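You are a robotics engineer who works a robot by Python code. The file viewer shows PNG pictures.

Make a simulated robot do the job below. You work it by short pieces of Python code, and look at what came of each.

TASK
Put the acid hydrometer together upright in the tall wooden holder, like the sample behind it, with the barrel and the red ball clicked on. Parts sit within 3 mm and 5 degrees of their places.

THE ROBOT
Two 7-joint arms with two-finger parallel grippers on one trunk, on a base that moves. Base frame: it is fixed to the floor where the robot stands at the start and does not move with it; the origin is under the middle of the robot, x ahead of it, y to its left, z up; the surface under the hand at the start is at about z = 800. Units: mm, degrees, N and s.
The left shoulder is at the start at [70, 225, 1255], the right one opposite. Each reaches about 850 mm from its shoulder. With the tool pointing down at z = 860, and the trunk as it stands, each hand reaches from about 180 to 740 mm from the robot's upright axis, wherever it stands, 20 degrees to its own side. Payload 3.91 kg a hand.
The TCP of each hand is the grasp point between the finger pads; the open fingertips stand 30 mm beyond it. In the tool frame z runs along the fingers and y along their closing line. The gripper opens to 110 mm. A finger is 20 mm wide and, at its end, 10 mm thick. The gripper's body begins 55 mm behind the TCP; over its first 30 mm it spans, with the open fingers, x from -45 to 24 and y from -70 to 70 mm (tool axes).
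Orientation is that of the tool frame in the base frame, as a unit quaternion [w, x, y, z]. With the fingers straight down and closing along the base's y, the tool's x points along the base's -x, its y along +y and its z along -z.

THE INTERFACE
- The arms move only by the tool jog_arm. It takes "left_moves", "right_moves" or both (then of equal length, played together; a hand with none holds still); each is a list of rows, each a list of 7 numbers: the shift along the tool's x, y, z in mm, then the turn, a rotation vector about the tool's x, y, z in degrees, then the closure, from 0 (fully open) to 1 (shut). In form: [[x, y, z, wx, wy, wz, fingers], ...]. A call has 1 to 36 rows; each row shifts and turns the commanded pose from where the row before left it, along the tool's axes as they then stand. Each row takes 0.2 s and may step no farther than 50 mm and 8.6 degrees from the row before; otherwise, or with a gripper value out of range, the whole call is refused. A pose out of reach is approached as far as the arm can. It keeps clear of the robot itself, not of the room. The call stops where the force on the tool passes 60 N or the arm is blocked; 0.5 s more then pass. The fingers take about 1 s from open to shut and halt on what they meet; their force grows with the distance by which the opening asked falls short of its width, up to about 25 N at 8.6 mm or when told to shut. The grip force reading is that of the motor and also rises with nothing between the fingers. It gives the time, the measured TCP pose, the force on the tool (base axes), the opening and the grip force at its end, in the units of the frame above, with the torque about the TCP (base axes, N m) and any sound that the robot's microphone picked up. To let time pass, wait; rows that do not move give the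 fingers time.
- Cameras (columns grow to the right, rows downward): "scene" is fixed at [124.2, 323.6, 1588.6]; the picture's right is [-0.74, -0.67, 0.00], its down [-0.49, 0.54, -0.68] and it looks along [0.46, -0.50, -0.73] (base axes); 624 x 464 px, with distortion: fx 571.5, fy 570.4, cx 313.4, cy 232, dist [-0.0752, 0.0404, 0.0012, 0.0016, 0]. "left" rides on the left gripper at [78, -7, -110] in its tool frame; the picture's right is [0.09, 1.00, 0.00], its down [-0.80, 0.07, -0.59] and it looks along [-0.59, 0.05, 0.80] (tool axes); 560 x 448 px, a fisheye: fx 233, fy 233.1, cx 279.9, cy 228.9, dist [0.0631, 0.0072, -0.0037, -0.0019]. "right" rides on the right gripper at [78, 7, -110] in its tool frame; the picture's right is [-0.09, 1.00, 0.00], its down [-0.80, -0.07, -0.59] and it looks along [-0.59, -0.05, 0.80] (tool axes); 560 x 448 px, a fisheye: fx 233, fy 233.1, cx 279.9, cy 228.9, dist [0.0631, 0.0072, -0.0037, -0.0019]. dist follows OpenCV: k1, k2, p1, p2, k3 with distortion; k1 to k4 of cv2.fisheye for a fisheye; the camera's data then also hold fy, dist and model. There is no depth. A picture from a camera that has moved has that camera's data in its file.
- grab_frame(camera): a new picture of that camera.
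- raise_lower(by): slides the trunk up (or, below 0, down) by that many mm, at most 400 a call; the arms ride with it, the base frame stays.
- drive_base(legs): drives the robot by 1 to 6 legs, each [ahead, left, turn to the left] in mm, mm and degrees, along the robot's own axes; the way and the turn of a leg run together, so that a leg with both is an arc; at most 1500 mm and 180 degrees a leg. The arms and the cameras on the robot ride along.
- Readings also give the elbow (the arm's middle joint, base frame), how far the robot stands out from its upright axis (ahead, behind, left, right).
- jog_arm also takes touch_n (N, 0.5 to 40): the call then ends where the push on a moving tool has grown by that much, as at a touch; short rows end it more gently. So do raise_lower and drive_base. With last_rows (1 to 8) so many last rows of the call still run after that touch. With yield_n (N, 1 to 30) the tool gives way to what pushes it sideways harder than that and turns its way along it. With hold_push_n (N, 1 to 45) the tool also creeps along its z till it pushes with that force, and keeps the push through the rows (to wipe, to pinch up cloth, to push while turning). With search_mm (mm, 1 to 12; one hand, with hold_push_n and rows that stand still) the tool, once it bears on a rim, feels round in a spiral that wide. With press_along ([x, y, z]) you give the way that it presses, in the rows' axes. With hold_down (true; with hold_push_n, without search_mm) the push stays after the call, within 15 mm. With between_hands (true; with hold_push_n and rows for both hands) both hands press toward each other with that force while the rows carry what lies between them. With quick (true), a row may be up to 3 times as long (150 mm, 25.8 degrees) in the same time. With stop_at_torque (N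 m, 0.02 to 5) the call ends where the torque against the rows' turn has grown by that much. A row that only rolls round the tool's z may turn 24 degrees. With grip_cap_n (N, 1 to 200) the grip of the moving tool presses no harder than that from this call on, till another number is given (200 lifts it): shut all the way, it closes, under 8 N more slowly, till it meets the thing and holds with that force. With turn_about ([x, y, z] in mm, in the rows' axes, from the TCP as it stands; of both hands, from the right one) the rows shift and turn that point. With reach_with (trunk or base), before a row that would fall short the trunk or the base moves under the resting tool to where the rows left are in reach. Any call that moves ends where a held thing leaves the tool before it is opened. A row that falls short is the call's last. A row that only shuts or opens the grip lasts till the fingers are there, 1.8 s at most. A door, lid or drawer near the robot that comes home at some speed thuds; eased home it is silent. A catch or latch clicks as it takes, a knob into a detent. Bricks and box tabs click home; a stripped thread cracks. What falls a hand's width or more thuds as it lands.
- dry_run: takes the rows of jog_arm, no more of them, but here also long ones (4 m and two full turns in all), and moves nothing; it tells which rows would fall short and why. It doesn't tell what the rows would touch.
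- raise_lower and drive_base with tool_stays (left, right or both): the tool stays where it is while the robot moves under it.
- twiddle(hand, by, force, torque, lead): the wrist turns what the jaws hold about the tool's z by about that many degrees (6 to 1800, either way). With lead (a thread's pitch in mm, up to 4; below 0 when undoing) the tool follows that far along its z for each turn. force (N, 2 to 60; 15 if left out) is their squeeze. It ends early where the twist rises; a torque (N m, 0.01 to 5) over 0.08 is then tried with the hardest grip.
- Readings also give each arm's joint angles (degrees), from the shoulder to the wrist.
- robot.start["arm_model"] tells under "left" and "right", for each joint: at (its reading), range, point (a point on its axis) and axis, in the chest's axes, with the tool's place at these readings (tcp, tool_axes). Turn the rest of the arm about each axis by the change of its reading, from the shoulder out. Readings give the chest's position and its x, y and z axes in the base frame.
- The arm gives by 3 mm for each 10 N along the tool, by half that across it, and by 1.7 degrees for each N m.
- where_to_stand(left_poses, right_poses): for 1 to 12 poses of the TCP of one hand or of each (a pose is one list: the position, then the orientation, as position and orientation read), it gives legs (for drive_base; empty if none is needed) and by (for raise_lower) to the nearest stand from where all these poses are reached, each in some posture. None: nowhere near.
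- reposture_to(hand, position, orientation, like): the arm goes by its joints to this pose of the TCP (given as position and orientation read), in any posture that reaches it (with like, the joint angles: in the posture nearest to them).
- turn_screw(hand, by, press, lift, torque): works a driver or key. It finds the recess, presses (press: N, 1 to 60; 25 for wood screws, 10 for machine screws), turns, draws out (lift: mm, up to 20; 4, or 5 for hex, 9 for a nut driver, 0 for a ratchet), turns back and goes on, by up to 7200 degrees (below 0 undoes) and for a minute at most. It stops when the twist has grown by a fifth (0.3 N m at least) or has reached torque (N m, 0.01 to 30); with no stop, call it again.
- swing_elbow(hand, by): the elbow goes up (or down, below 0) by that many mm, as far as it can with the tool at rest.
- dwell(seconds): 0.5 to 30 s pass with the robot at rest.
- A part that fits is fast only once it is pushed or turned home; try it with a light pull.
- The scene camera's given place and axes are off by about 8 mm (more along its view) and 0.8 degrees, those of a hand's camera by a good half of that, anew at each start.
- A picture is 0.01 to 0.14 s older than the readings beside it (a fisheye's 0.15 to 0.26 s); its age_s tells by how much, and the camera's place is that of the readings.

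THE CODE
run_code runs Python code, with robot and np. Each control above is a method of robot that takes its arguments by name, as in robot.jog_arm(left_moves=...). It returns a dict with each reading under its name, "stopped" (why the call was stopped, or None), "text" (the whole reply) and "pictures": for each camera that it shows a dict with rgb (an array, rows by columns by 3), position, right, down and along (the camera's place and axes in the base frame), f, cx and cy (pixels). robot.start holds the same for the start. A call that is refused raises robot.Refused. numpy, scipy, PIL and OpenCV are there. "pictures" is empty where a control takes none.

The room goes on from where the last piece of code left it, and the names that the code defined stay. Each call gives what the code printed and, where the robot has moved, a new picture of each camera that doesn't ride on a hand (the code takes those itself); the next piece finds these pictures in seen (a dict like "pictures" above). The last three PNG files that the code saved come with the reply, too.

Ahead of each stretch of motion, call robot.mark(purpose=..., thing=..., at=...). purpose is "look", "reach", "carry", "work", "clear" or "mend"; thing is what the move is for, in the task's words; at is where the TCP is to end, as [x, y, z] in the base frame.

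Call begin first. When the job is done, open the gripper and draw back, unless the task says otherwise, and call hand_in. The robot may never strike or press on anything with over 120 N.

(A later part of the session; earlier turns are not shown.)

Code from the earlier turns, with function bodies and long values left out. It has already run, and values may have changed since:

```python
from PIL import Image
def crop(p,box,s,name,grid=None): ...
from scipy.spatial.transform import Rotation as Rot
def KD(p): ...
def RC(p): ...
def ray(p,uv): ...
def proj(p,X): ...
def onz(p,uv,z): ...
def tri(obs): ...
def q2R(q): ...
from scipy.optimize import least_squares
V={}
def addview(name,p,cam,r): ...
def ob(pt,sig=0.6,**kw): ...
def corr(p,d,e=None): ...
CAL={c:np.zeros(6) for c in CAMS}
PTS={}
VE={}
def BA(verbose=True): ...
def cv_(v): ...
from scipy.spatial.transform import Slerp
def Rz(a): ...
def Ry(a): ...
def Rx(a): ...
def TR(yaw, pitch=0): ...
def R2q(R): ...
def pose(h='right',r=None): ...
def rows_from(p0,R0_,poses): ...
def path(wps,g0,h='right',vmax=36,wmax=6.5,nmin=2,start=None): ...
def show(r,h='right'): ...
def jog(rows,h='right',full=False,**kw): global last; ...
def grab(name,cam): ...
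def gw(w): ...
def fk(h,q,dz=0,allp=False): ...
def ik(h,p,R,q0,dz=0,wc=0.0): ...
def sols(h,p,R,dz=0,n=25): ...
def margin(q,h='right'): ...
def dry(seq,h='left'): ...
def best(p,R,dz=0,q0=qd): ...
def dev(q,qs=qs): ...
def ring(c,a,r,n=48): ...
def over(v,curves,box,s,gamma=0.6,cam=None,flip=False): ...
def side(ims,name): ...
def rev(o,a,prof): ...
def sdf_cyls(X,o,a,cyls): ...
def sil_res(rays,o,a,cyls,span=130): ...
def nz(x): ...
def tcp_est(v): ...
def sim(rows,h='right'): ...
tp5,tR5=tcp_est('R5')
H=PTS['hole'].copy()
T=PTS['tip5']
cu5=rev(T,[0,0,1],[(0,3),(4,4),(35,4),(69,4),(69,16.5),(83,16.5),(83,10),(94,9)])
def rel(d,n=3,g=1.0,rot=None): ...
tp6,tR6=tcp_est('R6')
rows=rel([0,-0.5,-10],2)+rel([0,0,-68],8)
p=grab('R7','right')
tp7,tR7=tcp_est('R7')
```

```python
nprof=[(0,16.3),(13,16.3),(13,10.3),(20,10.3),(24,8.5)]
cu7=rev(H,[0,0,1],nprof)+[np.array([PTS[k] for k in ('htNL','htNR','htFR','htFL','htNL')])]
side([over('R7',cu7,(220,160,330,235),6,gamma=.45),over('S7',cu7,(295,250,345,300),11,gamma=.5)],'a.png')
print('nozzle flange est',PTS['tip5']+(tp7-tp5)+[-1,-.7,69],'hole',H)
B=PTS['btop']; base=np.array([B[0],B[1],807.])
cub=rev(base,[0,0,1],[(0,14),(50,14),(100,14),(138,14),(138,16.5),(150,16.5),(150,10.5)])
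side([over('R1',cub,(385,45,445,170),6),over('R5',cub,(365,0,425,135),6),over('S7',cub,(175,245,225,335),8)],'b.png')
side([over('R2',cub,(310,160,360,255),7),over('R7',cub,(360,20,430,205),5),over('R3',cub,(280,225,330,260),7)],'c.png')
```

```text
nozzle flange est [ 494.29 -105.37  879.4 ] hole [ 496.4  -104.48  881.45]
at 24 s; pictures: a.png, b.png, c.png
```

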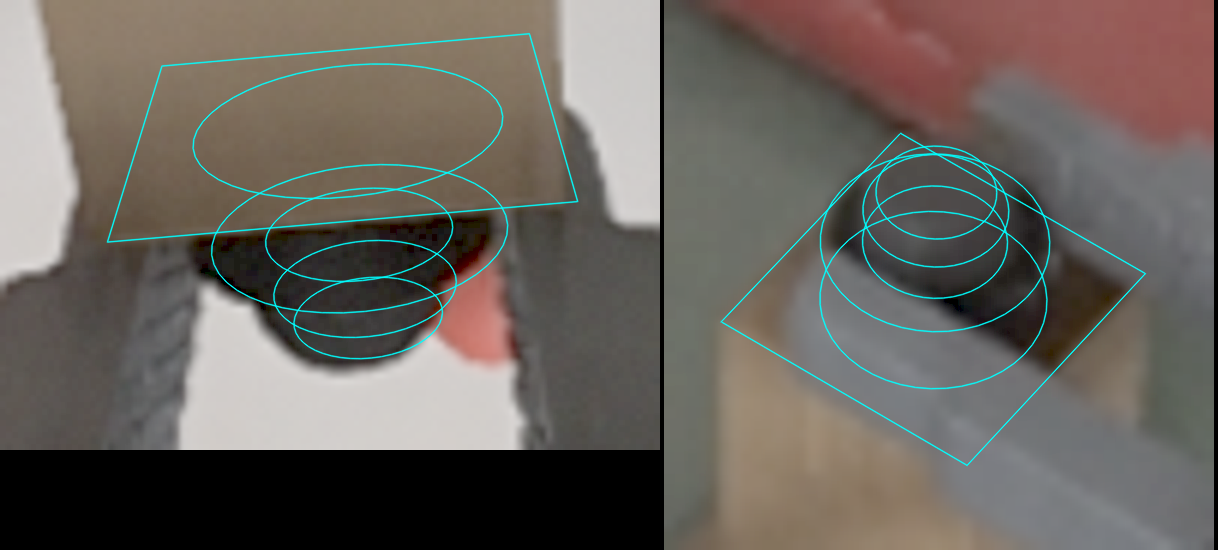

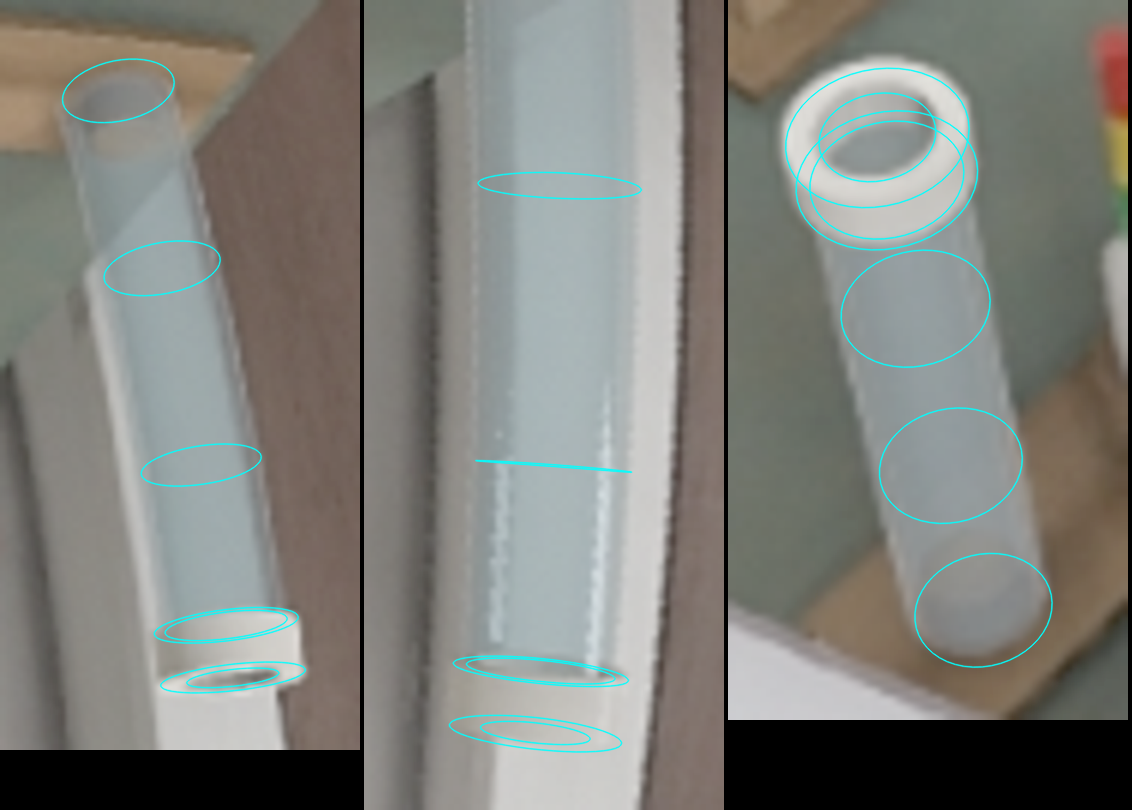

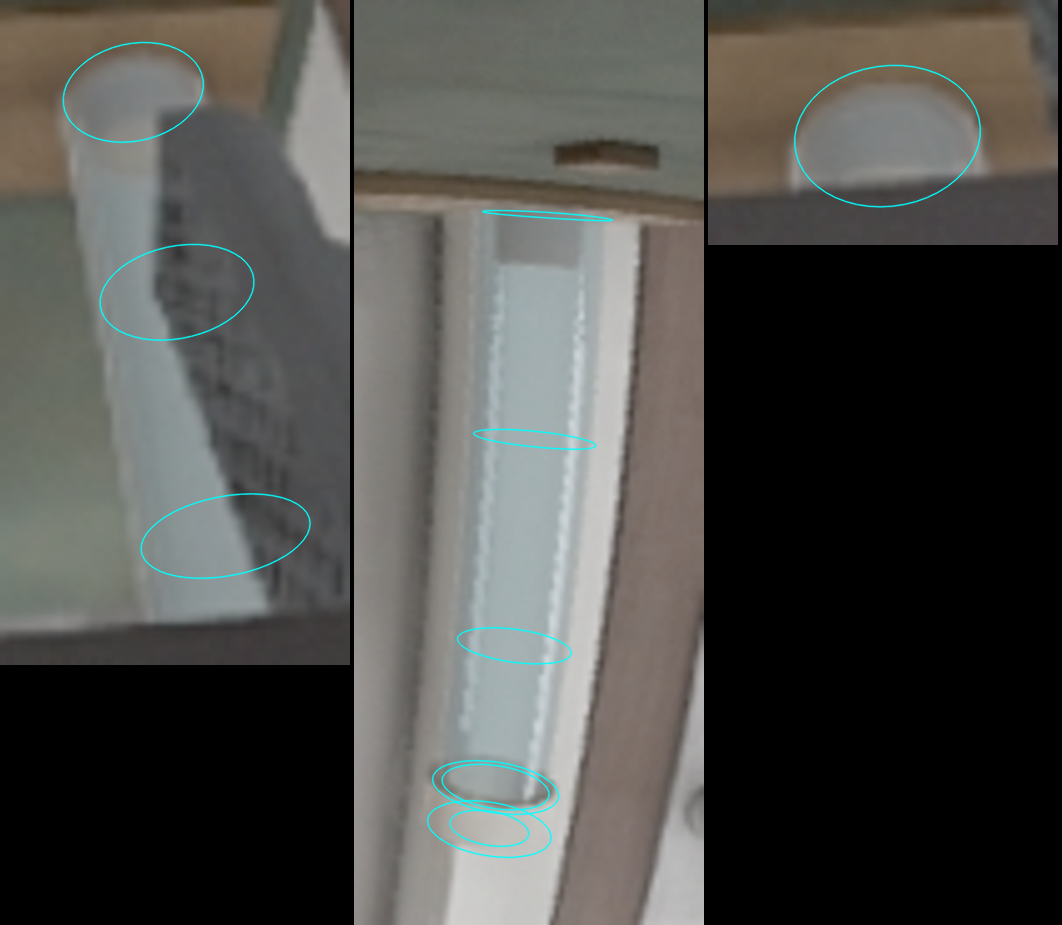

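```python
robot.mark(purpose='clear',thing='black nozzle',at=[470,-108,925])
r=jog([[0,0,1.0,0,0,0,1.0],[0,0,0,0,0,0,gw(54)]])
RB=TR(6,50); gB=np.array([609.3,45.3,920.]); TB=gB-10*RB[:,2]
p0,_=pose()
wps=[(p0+[-4,0,32],TR(6,86),gw(54)),((495,-45,960),TR(6,64),gw(56)),(TB-55*RB[:,2],RB,gw(56))]
rows=path(wps,gw(54),vmax=30,wmax=6)
for p_,R_ in sim(rows): print(p_.round(0),'tip',(p_+R_@[10,0,30]).round(0),'cam',(p_+R_@[78,7,-110]).round(0))
d=robot.dry_run(right_moves=rows+rows_from(TB-55*RB[:,2],RB,[(TB,RB,.5),(TB+[0,0,40],RB,1),(np.array([520,0,1040]),RB,1),(np.array([489,-105,1040]),RB,1),(np.array([489,-105,1010]),RB,1)]))['text']; print(d)
```

```text
t 24.9 stopped None pos [ 474.4 -109.2  893.7] z [0.994, 0.112, -0.003] y [-0.112, 0.994, 0.004] F [0.7, -0.1, -1.2] M [0.0, -0.03, -0.01] w 53.7 gf 0.0 J [14.6, 26.0, -86.7, 73.0, 72.2, -5.1, 44.6] chest [4.8, 0.2, 1355.3]
  > right joints allow a turn about the tool's z of: [180.0, -220.0]
[ 473. -109.  903.] tip [ 502. -106.  892.] cam [ 361. -114.  827.]
[ 471. -109.  923.] tip [ 500. -106.  911.] cam [ 356. -114.  851.]
[ 472. -104.  937.] tip [ 500. -101.  923.] cam [ 351. -110.  877.]
[477. -88. 949.] tip [504. -86. 931.] cam [351. -95. 900.]
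[485. -67. 956.] tip [510. -65. 937.] cam [355. -74. 921.]
[495. -46. 960.] tip [517. -43. 938.] cam [362. -53. 938.]
[506. -26. 961.] tip [527. -23. 937.] cam [372. -33. 947.]
[523.  -4. 961.] tip [542.  -2. 937.] cam [388. -11. 957.]
[542.  20. 962.] tip [560.  22. 936.] cam [407.  13. 966.]
[555.  35. 962.] tip [572.  37. 935.] cam [421.  28. 971.]
[560.  40. 962.] tip [576.  42. 935.] cam [425.  33. 973.]
every row is in reach
at 25 s; pictures: scene
```

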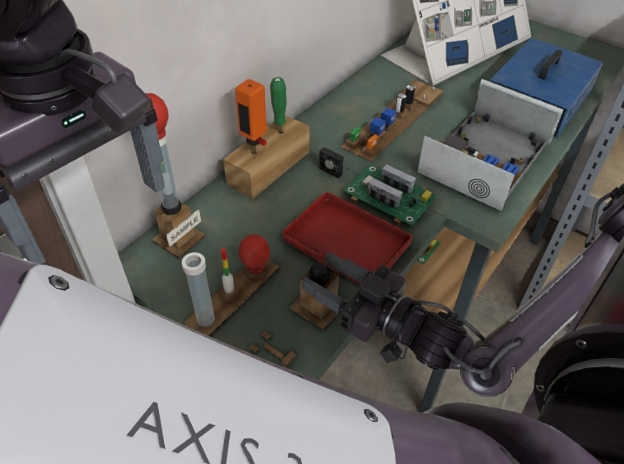

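```python
robot.mark(purpose='reach',thing='barrel',at=[float(x) for x in TB])
r=jog(rows)
p=grab('R8','right'); grab('S8','scene')
Image.fromarray(p['rgb']).resize((1120,896),Image.LANCZOS).save('a.png')
crop(V['S8']['p'],(280,235,380,335),8,'b.png',5)
```

```text
t 28.5 stopped None pos [561.4  39.8 959.5] z [0.768, 0.077, -0.636] y [-0.101, 0.995, -0.001] F [-0.1, -0.5, -0.6] M [0.04, 0.0, -0.01] w 55.4 gf 0.0 J [27.0, 11.4, -66.9, 86.6, 31.0, -58.8, 34.1] chest [4.9, 1.6, 1355.4]
  > right joints allow a turn about the tool's z of: [80.0, -360.0]
at 29 s; pictures: scene, a.png, b.png
```

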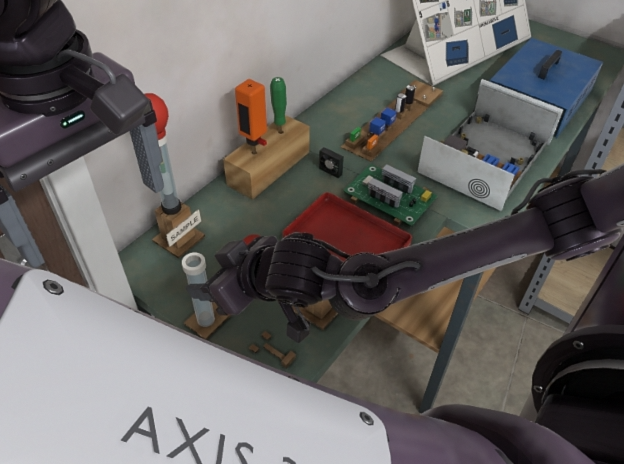

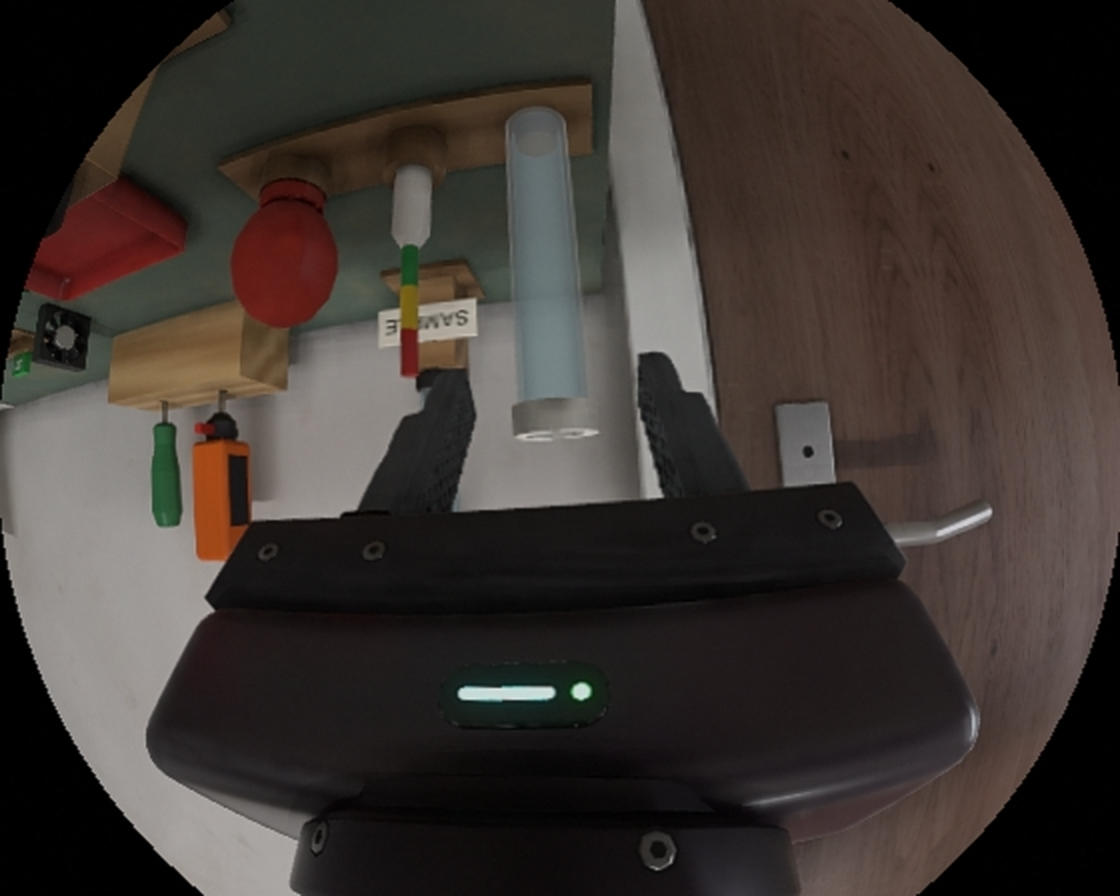

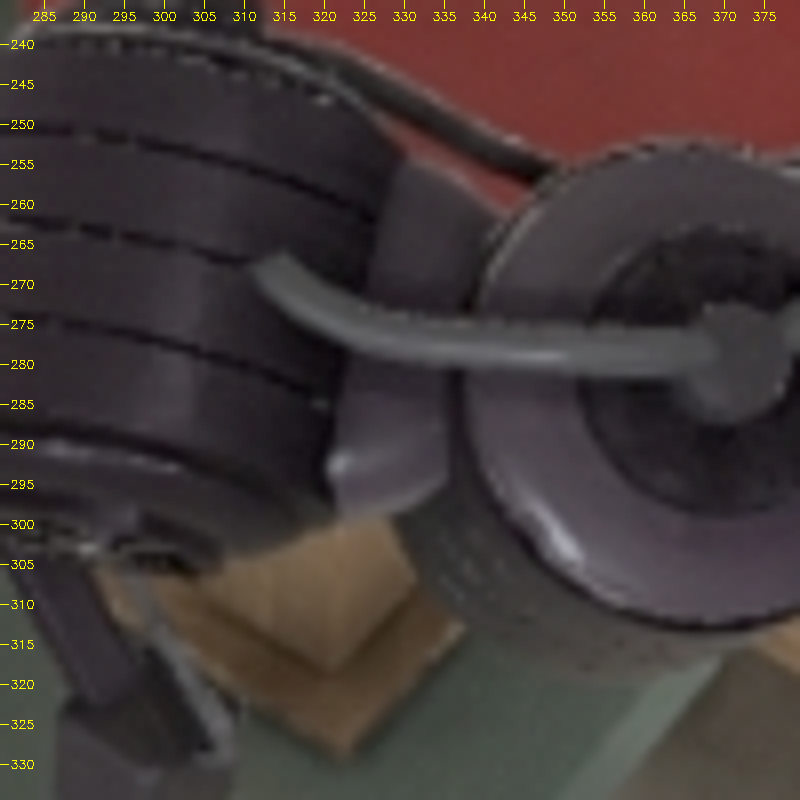

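```python
p=V['R8']['p']
crop(p,(240,35,320,110),11,'a.png',5)
crop(p,(240,170,320,235),11,'b.png',5)
crop(p,(100,55,235,200),7,'c.png',5)
```

```text
at 29 s; pictures: a.png, b.png, c.png
```

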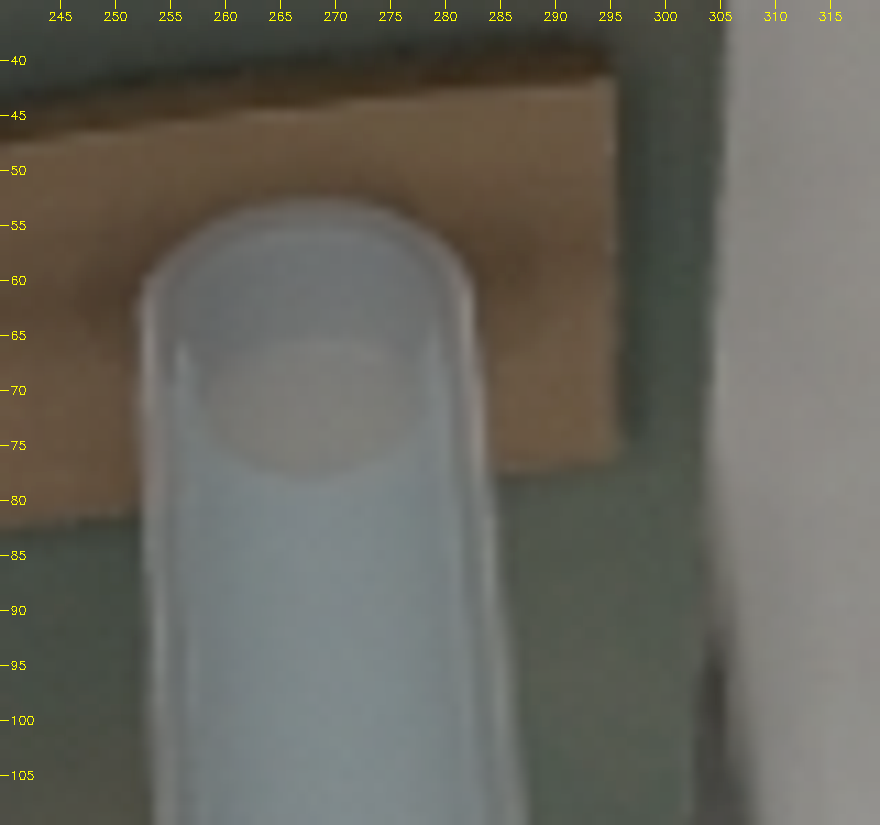

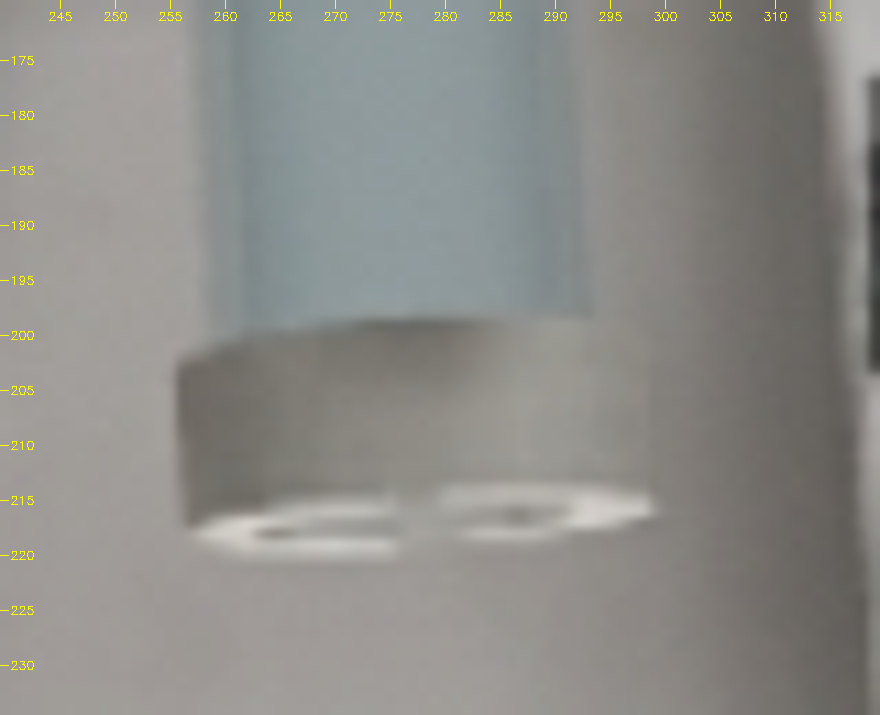

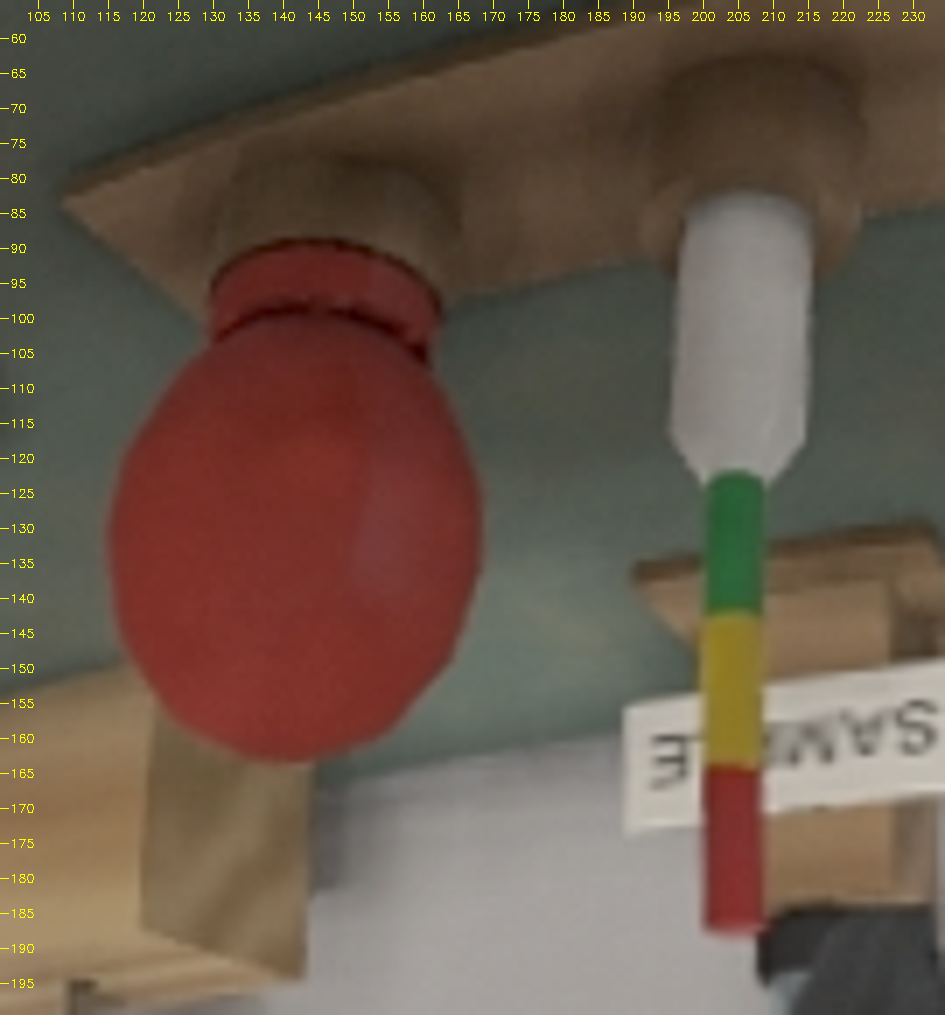

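```python
ob('rkNL',R8=(295.5,41.6)); ob('rkFL',R8=(295.7,76.5)); ob('rkNR',R8=(108.5,83.7)); ob('btop',0.5,R8=(277.8,216.8))
ob('ftip',R8=(204.4,186.8),R7=(343.3,164.5)); ob('f_ry',0.5,R8=(204.2,163.8),R7=(343.7,149.3)); ob('f_yg',0.5,R8=(204.2,142),R7=(344,132.8)); ob('f_gw',0.5,R8=(204.6,121.8),R7=(344.3,115.6))
ob('ball',0.8,R8=(141.6,131.3))
ob('htNL',R7=(313.4,193)); ob('htNR',R7=(233.3,199.7))
BA(False)
for n in ('hole','btop','ftip','f_ry','f_yg','f_gw','ball','rkNL','rkFL','rkNR'): print(n,PTS[n])
print(CAL,VE)
silb={'R8':[(267.5,52.4),(256,56.5),(279,56),(252,66),(282.7,64),(253.6,105),(287,105),(257.3,185),(292.8,185),(255.4,205),(256.3,216),(298.6,204),(299,215),(268,220.2),(290,218.2)],
'R2':[(329,167),(318.2,176),(338.7,172),(325,215),(330.5,247)],'R3':[(305.5,236.2),(291.5,248),(318.7,247)],
'R1':[(405,56.2),(394.3,63),(413.6,61),(432,146),(435.3,155.5),(423,159.8),(410.8,152)],
'S0':[(193,251.7),(181.2,263),(205.5,263),(205,326.5),(214.2,318),(196,318),(185.7,277)]}
rays=[ray(cv_(v),uv) for v in silb for uv in silb[v]]
def bz(x):
    a=np.array([x[3]/100,x[4]/100,1]); a/=np.linalg.norm(a); return x[:3],a,[(0,x[5],x[6]),(x[5]-12,x[5],x[7])]
xb0=np.array([610,45,807,0,0,150,14,16.5])
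s=least_squares(lambda x:np.r_[sil_res(rays,*bz(x),span=170),0.1*(x-xb0)],xb0+0.01,loss='soft_l1',f_scale=.5,x_scale=1,diff_step=None)
print(s.x,s.fun[:len(rays)].round(1)); BZ=s.x.copy()
c=cv_('R8'); print('peg top',[onz(c,(268,71.7),z) for z in (815,820)])
print(tcp_est('R8')[0])
```

```text
hole [ 496.52 -104.95  881.34]
btop [608.32  43.74 956.35]
ftip [615.97 -15.05 926.2 ]
f_ry [615.25 -14.89 906.48]
f_yg [614.9  -14.92 886.19]
f_gw [614.59 -14.94 866.66]
ball [623.81 -82.03 861.78]
rkNL [583.83  67.86 807.18]
rkFL [631.94  73.03 808.17]
rkNR [ 603.57 -119.02  806.59]
{'scene': array([-1.48,  0.7 ,  2.16, -0.46, -0.17,  0.74]), 'left': array([ 4.51, -1.75, -2.31, -0.04,  0.94,  0.06]), 'right': array([ 2.02,  4.05,  2.2 ,  0.29, -0.16, -0.15])} {'L0': array([-0.09, -0.74,  0.15,  0.11, -0.02,  0.05]), 'R0': array([ 0.16,  0.39,  0.01, -0.06,  0.04, -0.03]), 'R1': array([ 0.36, -0.77, -0.04,  0.07,  0.01,  0.04]), 'R2': array([-0.04, -0.21, -0.27, -0.  ,  0.04,  0.06]), 'R3': array([0.24, 0.1 , 0.44, 0.01, 0.01, 0.  ]), 'R5': array([-0.75, -0.36, -0.61,  0.01, -0.04, -0.02]), 'L5': array([ 0.13,  0.07, -0.02, -0.02,  0.03, -0.02]), 'R7': array([ 0.12,  0.88,  0.12,  0.02, -0.01, -0.02]), 'R8': array([-0.3 ,  0.76,  0.09, -0.03, -0.02, -0.03])}
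[610.27  43.96 808.43  -0.74  -0.1  148.25  14.28  16.87] [ 0.1  0.1 -0.2  0.6 -0.3  0.3 -0.   0.3 -0.9  0.1 -0.1 -0.2 -0.5  0.1 -0.2  0.4 -0.1  0.6 -0.1 -0.5  0.  -0.5  0.2 -0.2  0.1 -0.1  0.2  0.4 -0.1 -1.6  1.
  0.2  0.  -0.2 -0.2  0.3  1.1]
peg top [array([615.49,  43.95, 815.  ]), array([609.64,  43.68, 820.  ])]
[561.45  39.11 959.63]
at 29 s; pictures: none, as the robot has not moved
```

```python
gB=np.array([609.4,43.9,920.]); RB=TR(6,50); TB=gB-10*RB[:,2]
tp8,tR8=tcp_est('R8')
rows=path([(TB,RB,gw(46))],gw(56),vmax=16,start=(tp8+[0,0.3,0],tR8))
r=jog(rows+[[0,0,0,0,0,0,1.0]])
p=grab('R9','right'); grab('S9','scene')
tp9,tR9=tcp_est('R9'); print(tp9,TB)
o,a,cy=bz(BZ); cub=rev(o,a,[(z,r_) for z0,z1,r_ in cy for z in (z0,z1)])
side([over('R9',cub,(215,20,335,260),4)],'a.png')
```

```text
t 31.0 stopped None pos [600.6  43.9 927.5] z [0.759, 0.083, -0.646] y [-0.108, 0.994, 0.001] F [0.5, 0.0, 0.5] M [0.02, -0.03, -0.01] w 27.8 gf 25.2 J [27.8, 5.8, -61.2, 73.7, 22.8, -51.2, 36.7] chest [5.2, 1.7, 1355.4]
  > right joints allow a turn about the tool's z of: [50.0, -340.0]
[600.66  43.84 926.98] [601.78  43.1  926.43]
at 31 s; pictures: scene, a.png
```

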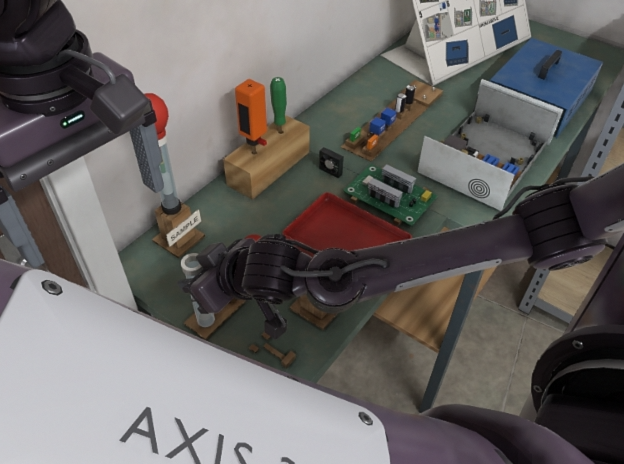

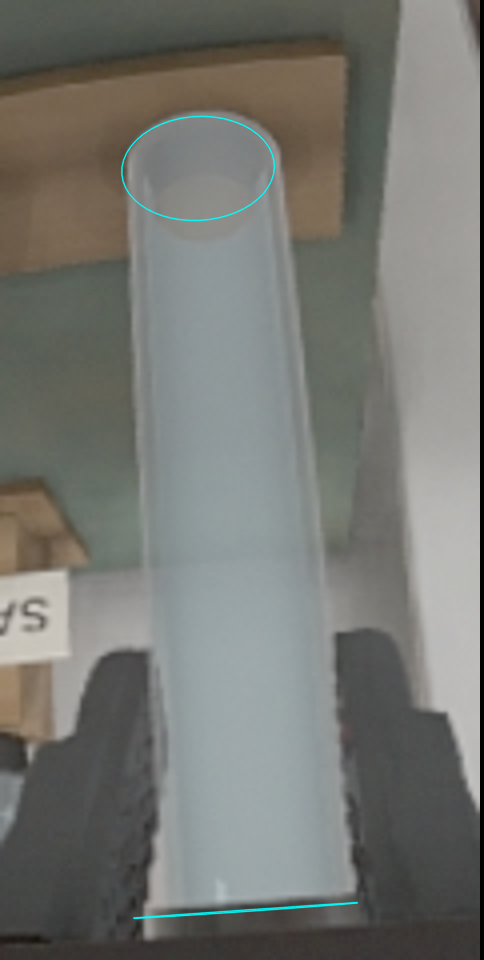

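```python
botT=tR9.T@(np.array([609.9,44.6,807.7])-tp9); print(botT)
H=PTS['hole'].copy()
RB2=tR9
Pb=np.array([H[0]-.5,H[1],918.])-RB2@botT
wps=[(tp9+[0,0,28],RB2,1),(np.array([555,5,1020]),RB2,1),(Pb+[4,12,10],RB2,1),(Pb,RB2,1)]
rows=path(wps,1.0,vmax=30)
for p_,R_ in sim(rows): print(p_.round(0),'bot',(p_+R_@botT).round(0))
print(robot.dry_run(right_moves=rows)['text'])
robot.mark(purpose='carry',thing='barrel onto the nozzle',at=[float(Pb[0]),float(Pb[1]),float(Pb[2]-23)])
r=jog(rows)
p=grab('R10','right'); grab('S10','scene'); grab('L10','left')
crop(p,(200,0,340,130),7,'a.png',5)
crop(V['S10']['p'],(285,200,365,310),9,'b.png',5)
crop(V['L10']['p'],(100,85,180,155),12,'c.png',5)
```

```text
[85.04 -0.3  84.16]
[601.  44. 936.] bot [610.  45. 817.]
[601.  44. 955.] bot [610.  45. 836.]
[592.  38. 981.] bot [602.  38. 861.]
[ 574.   23. 1004.] bot [584.  24. 884.]
[ 556.    6. 1019.] bot [565.   7. 900.]
[ 540.  -13. 1029.] bot [549. -13. 910.]
[ 522.  -37. 1038.] bot [531. -37. 919.]
[ 506.  -63. 1044.] bot [515. -63. 925.]
[ 493.  -88. 1047.] bot [502. -87. 928.]
[ 488. -101. 1042.] bot [ 497. -101.  923.]
[ 487. -106. 1037.] bot [ 496. -105.  918.]
every row is in reach
t 34.3 stopped None pos [ 484.3 -106.9 1035.4] z [0.758, 0.081, -0.648] y [-0.107, 0.994, -0.001] F [0.4, -0.3, -0.6] M [0.01, -0.01, 0.01] w 27.8 gf 25.0 J [6.2, 36.9, -46.2, 124.2, 20.9, -65.0, 31.9] chest [4.2, -0.1, 1355.5]
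  > right joints allow a turn about the tool's z of: [120.0, -350.0]
at 34 s; pictures: scene, a.png, b.png, c.png
```

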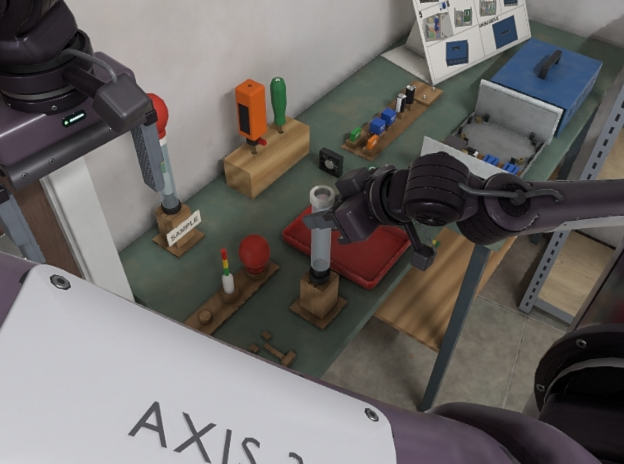

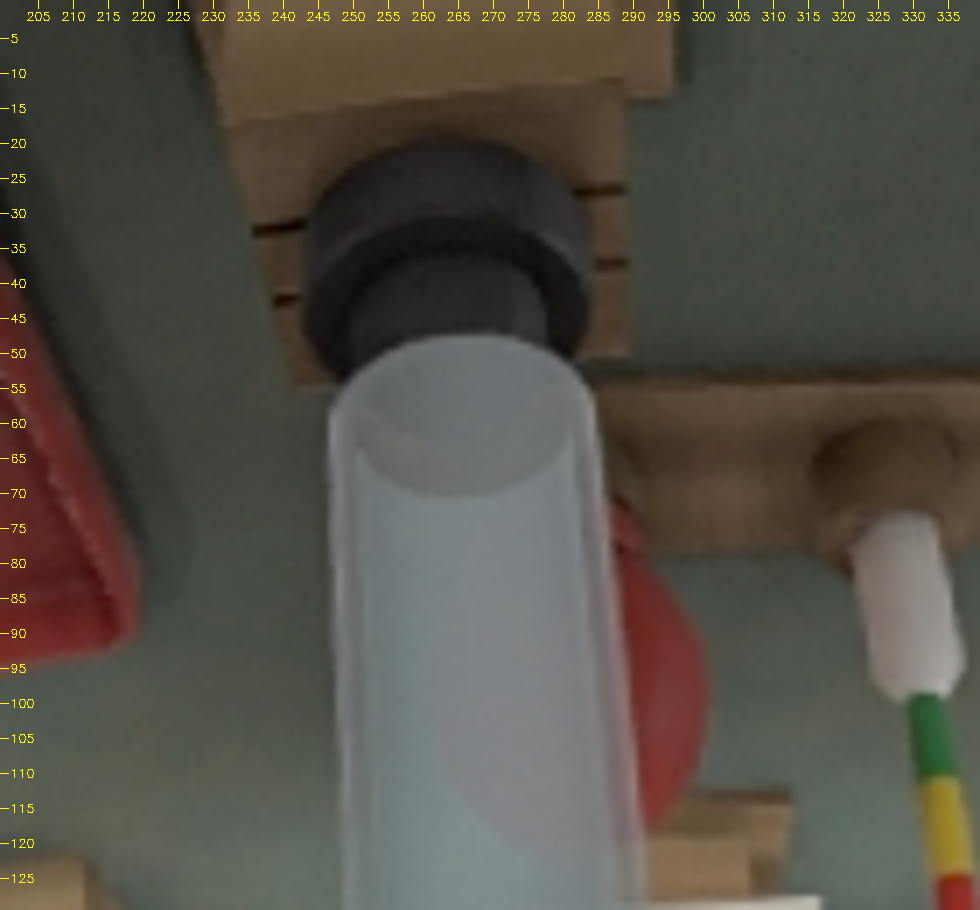

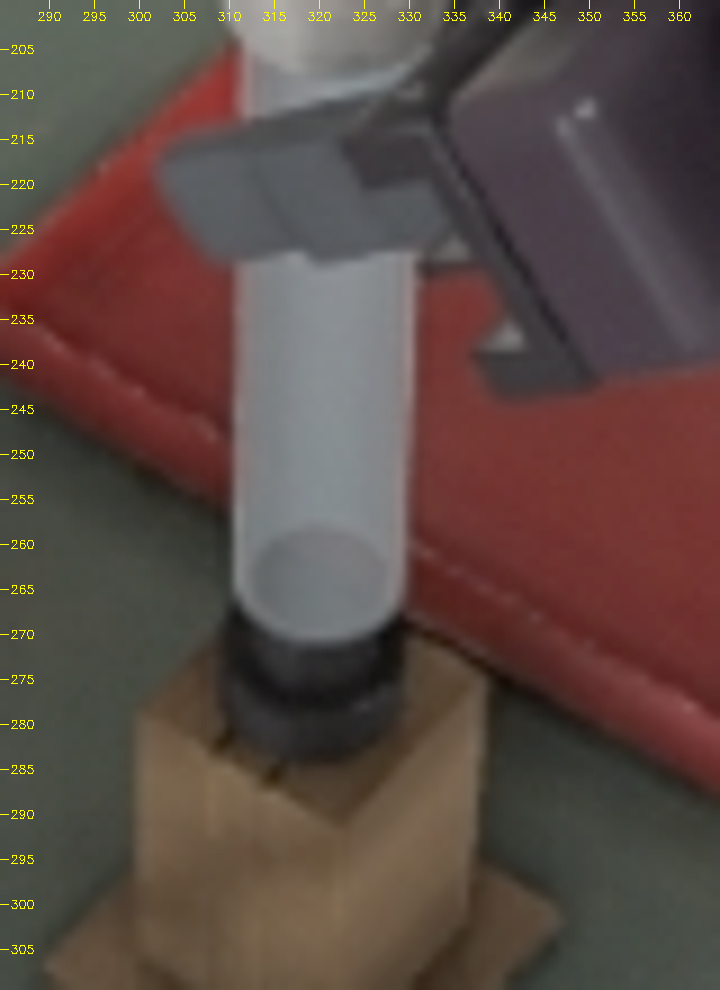

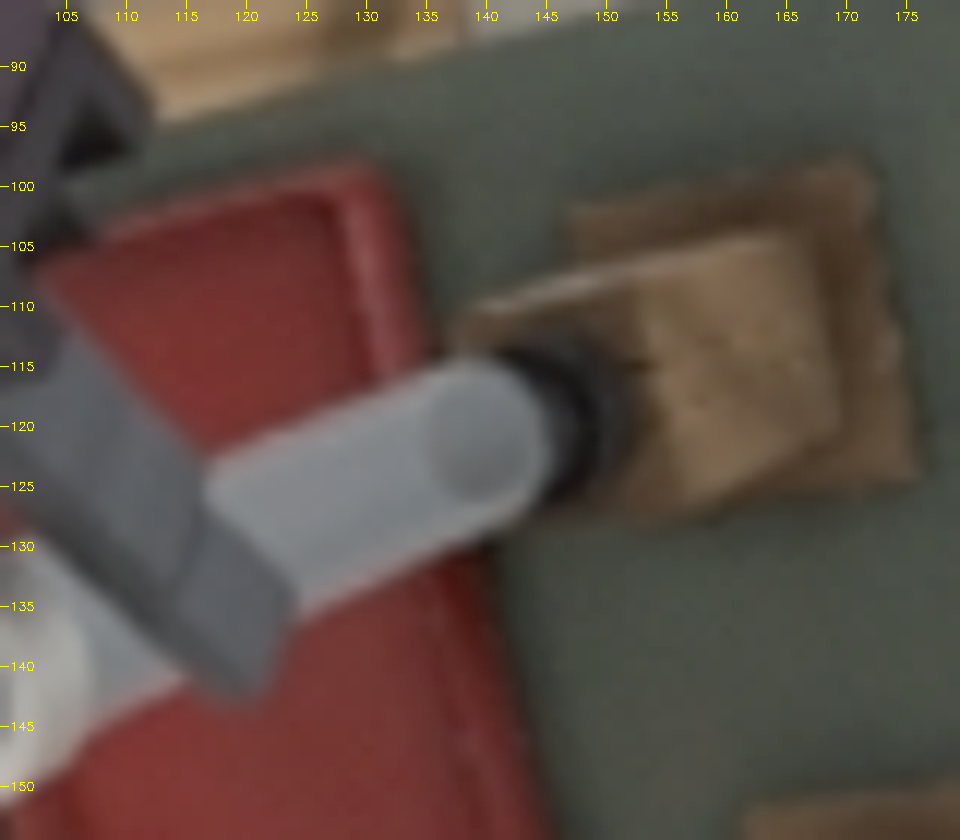

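```python
crop(V['S10']['p'],(300,175,345,290),9,'b.png',5)
ob('htNL',0.8,R10=(289,10.7)); ob('htNR',0.8,R10=(231.2,17.7)); ob('htFL',R10=(289.5,50.3)); ob('htFR',R10=(241.5,54.7))
ob('s1',0.5,R10=(289.2,26.5)); ob('s2',0.5,R10=(289.3,37)); ob('s3',0.5,R10=(235.6,32.7)); ob('s4',0.5,R10=(238.5,42.8))
ob('f_gw',0.5,R10=(331.6,98.4)); ob('f_yg',0.5,R10=(333.8,110.6)); ob('f_ry',0.5,R10=(335.8,124.6))
ob('bbot10',0.4,R10=(265.8,59.5),S10=(320,263.7),L10=(139.7,121.2))
BA(False); H=PTS['hole'].copy(); print(H,PTS['bbot10'],VE['R10'])
siln={'R10':[(264,19),(252,22.5),(276,22),(243,35),(242.8,45),(283.7,35),(284,44),(246,52.5),(281.5,50)],
'S10':[(319,284.4),(309,275),(329.3,275),(311.5,281.3),(326.7,281.3)],'L10':[(152.5,120),(146.5,112.3),(147.5,126.3)]}
rays=[ray(cv_(v),uv) for v in siln for uv in siln[v]]
f=lambda x:np.r_[sil_res(rays,np.array([x[0],x[1],H[2]]),np.array([0,0,1.]),[(0,x[2],x[3])],span=40),0.3*(x[2]-13),0.3*(x[3]-16.3)]
s=least_squares(f,np.array([496,-105,13,16.3]),loss='soft_l1',f_scale=.5); print('flange',s.x,s.fun.round(1)); FL=s.x.copy()
silb={'R10':[(266,47.2),(252,51.5),(279,51),(246.4,61),(284.8,59),(247.5,95),(289,95),(248.8,127),(292,127)],
'S10':[(320,271),(310.4,262),(329.7,262),(310.8,235),(331,235),(313,268.3),(327,268.3)],'L10':[(145.3,122),(138,114.2),(141,128.7),(120,121.2),(126,135.2)]}
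rays=[ray(cv_(v),uv) for v in silb for uv in silb[v]]
xb0=np.array([494,-106,916,0,0,148.5,14.2,16.8])
s=least_squares(lambda x:np.r_[sil_res(rays,*bz(x),span=170),np.array([.05,.05,.05,.2,.2,1,1,1])*(x-xb0)],xb0+0.01,loss='soft_l1',f_scale=.5)
print('barrel',s.x,s.fun[:len(rays)].round(1)); BZ2=s.x.copy()
tp10,tR10=tcp_est('R10'); print('kin',tp10+tR10@botT, tR10@tR9.T@[0,0,1])
cun=rev([FL[0],FL[1],H[2]],[0,0,1],[(0,FL[3]),(FL[2],FL[3]),(FL[2],10.5),(FL[2]+8,10.5),(FL[2]+12,9)])
o,a,cy=bz(BZ2); cub=rev(o,a,[(0,14.2),(0,11.2),(70,14.2),(136.5,16.8),(148.5,16.8),(148.5,11)])
side([over('R10',cun+cub,(230,10,300,130),7),over('S10',cun+cub,(300,175,345,290),8)],'a.png')
```

```text
[ 496.51 -105.    881.36] [ 495.19 -104.59  913.54] [-0.43  0.16 -0.06 -0.01 -0.03 -0.03]
flange [ 497.13 -105.57   13.15   16.24] [ 0.1 -0.4  0.4  0.   0.2  0.8  0.3  0.2  0.   0.1 -0.5 -0.  -0.4 -0.3 -0.4 -0.7  0.1  0.  -0. ]
barrel [ 495.26 -104.59  914.89   -0.21   -0.03  148.5    14.66   16.8 ] [-0.1 -0.  -0.3 -0.  -0.2 -0.2 -0.1 -0.4 -0.3  0.1 -0.2  0.3 -0.2  0.2 -0.2 -0.2  0.6  0.8  1.8  0.1  0.3]
kin [ 493.84 -106.35  916.01] [0. 0. 1.]
at 34 s; pictures: b.png, a.png
```

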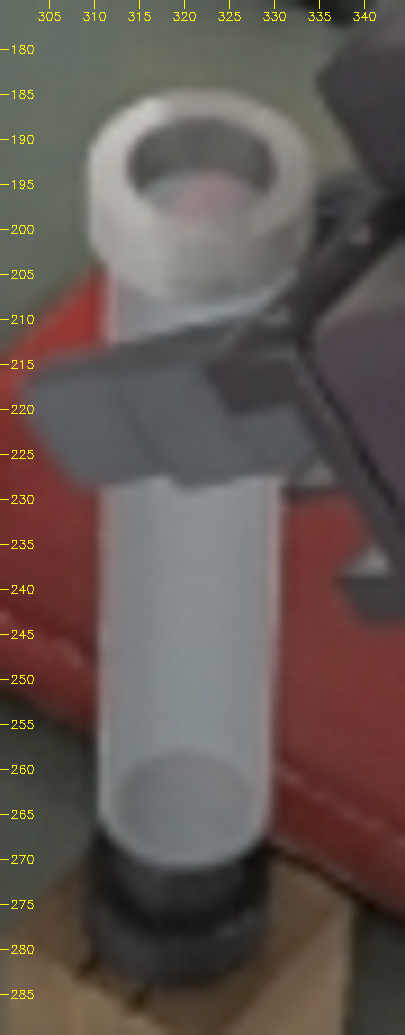

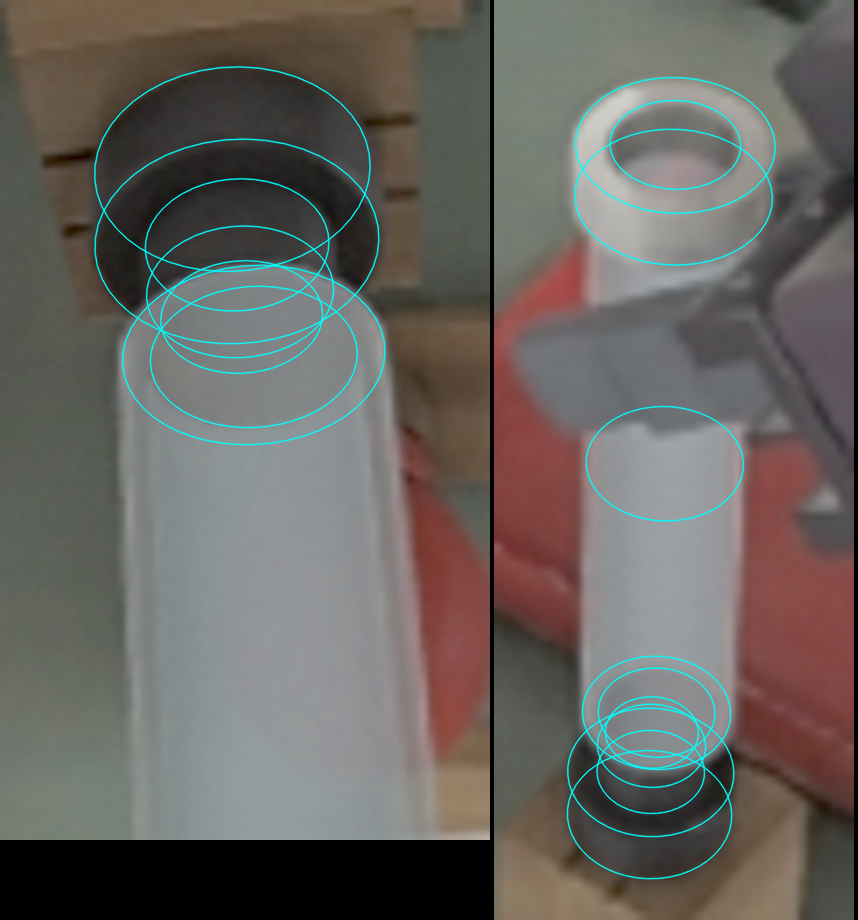

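```python
r=jog(rel([1.9,-0.8,-5],2))
p=grab('R11','right'); grab('S11','scene'); grab('L11','left')
tp11,tR11=tcp_est('R11'); print(tp11-tp10)
crop(p,(220,0,310,90),10,'a.png',5)
crop(V['S11']['p'],(295,245,345,300),14,'b.png',5)
```

```text
t 35.1 stopped None pos [ 487.3 -106.2 1031.1] z [0.758, 0.081, -0.648] y [-0.107, 0.994, -0.001] F [0.2, 0.4, 0.0] M [0.0, -0.03, 0.0] w 27.8 gf 25.2 J [6.0, 36.5, -46.0, 123.3, 20.4, -64.2, 32.0] chest [4.3, 0.0, 1355.5]
  > right joints allow a turn about the tool's z of: [120.0, -350.0]
[ 2.7   0.55 -4.65]
at 35 s; pictures: scene, a.png, b.png
```

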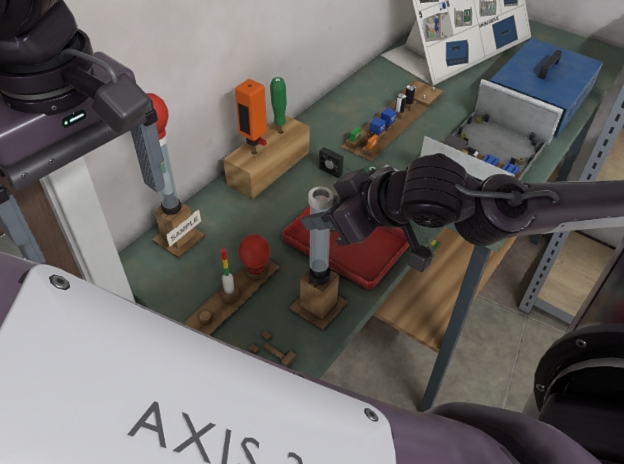

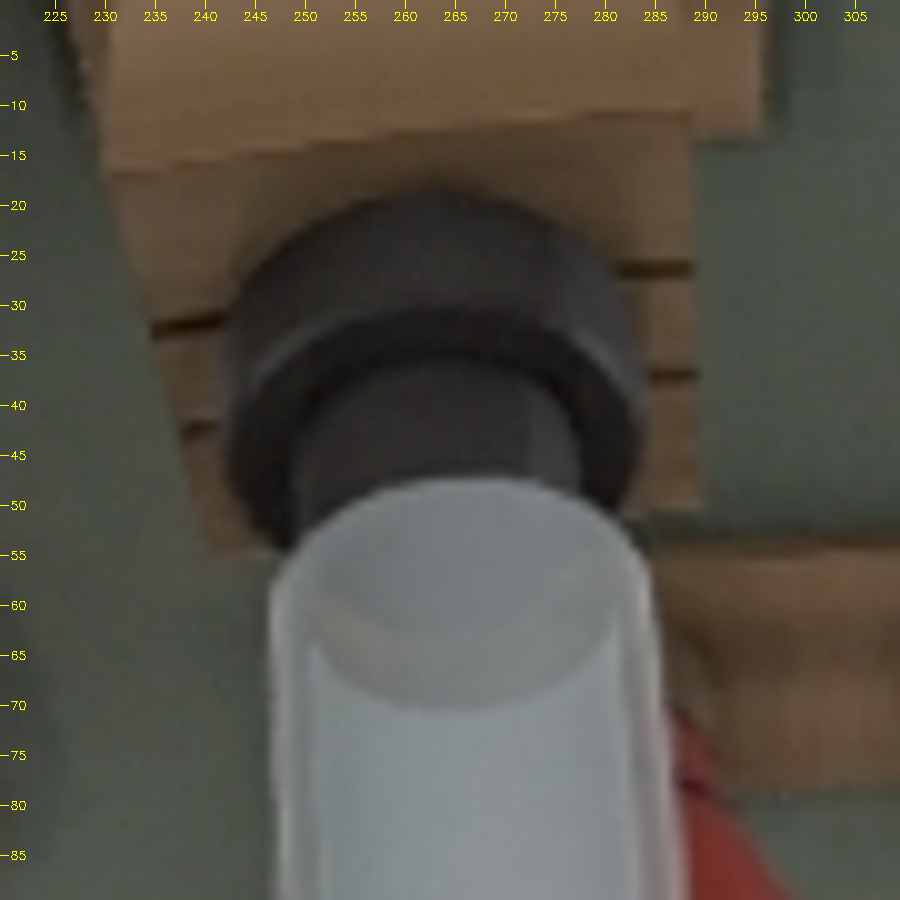

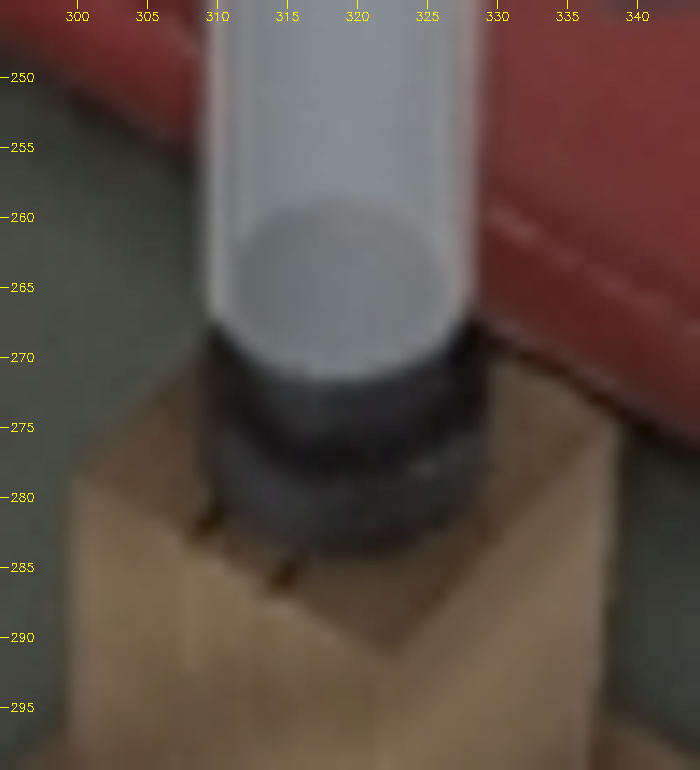

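```python
robot.mark(purpose='work',thing='barrel: press it onto the nozzle until it clicks',at=[487,-107,1015])
rows=rel([-0.4,-1.1,-3],1)+rel([0,0,-16],5)
r=jog(rows,touch_n=6)
p=grab('R12','right'); grab('S12','scene')
tp12,tR12=tcp_est('R12'); print(tp12-tp10)
crop(p,(220,10,310,100),10,'a.png',5)
crop(V['S12']['p'],(295,245,345,300),14,'b.png',5)
```

```text
t 37.2 stopped stopped in row 6 (right hand): the force on the tool changed by as much as was asked; the commanded pose now lies on the row's line, as far along as the tool got pos [ 486.7 -107.1 1017.1] z [0.756, 0.083, -0.65] y [-0.108, 0.994, 0.001] F [-0.9, 1.4, -0.9] M [0.03, 0.08, -0.03] w 27.8 gf 25.1 J [6.2, 37.2, -47.2, 121.5, 20.1, -62.3, 33.8] chest [5.4, 0.7, 1354.8]
  > right joints allow a turn about the tool's z of: [120.0, -340.0]
  > heard: snap
  > stopped in row 6 (right hand): the force on the tool changed by as much as was asked; the commanded pose now lies on the row's line, as far along as the tool got
[  2.23  -0.39 -18.98]
at 37 s; pictures: scene, a.png, b.png
```

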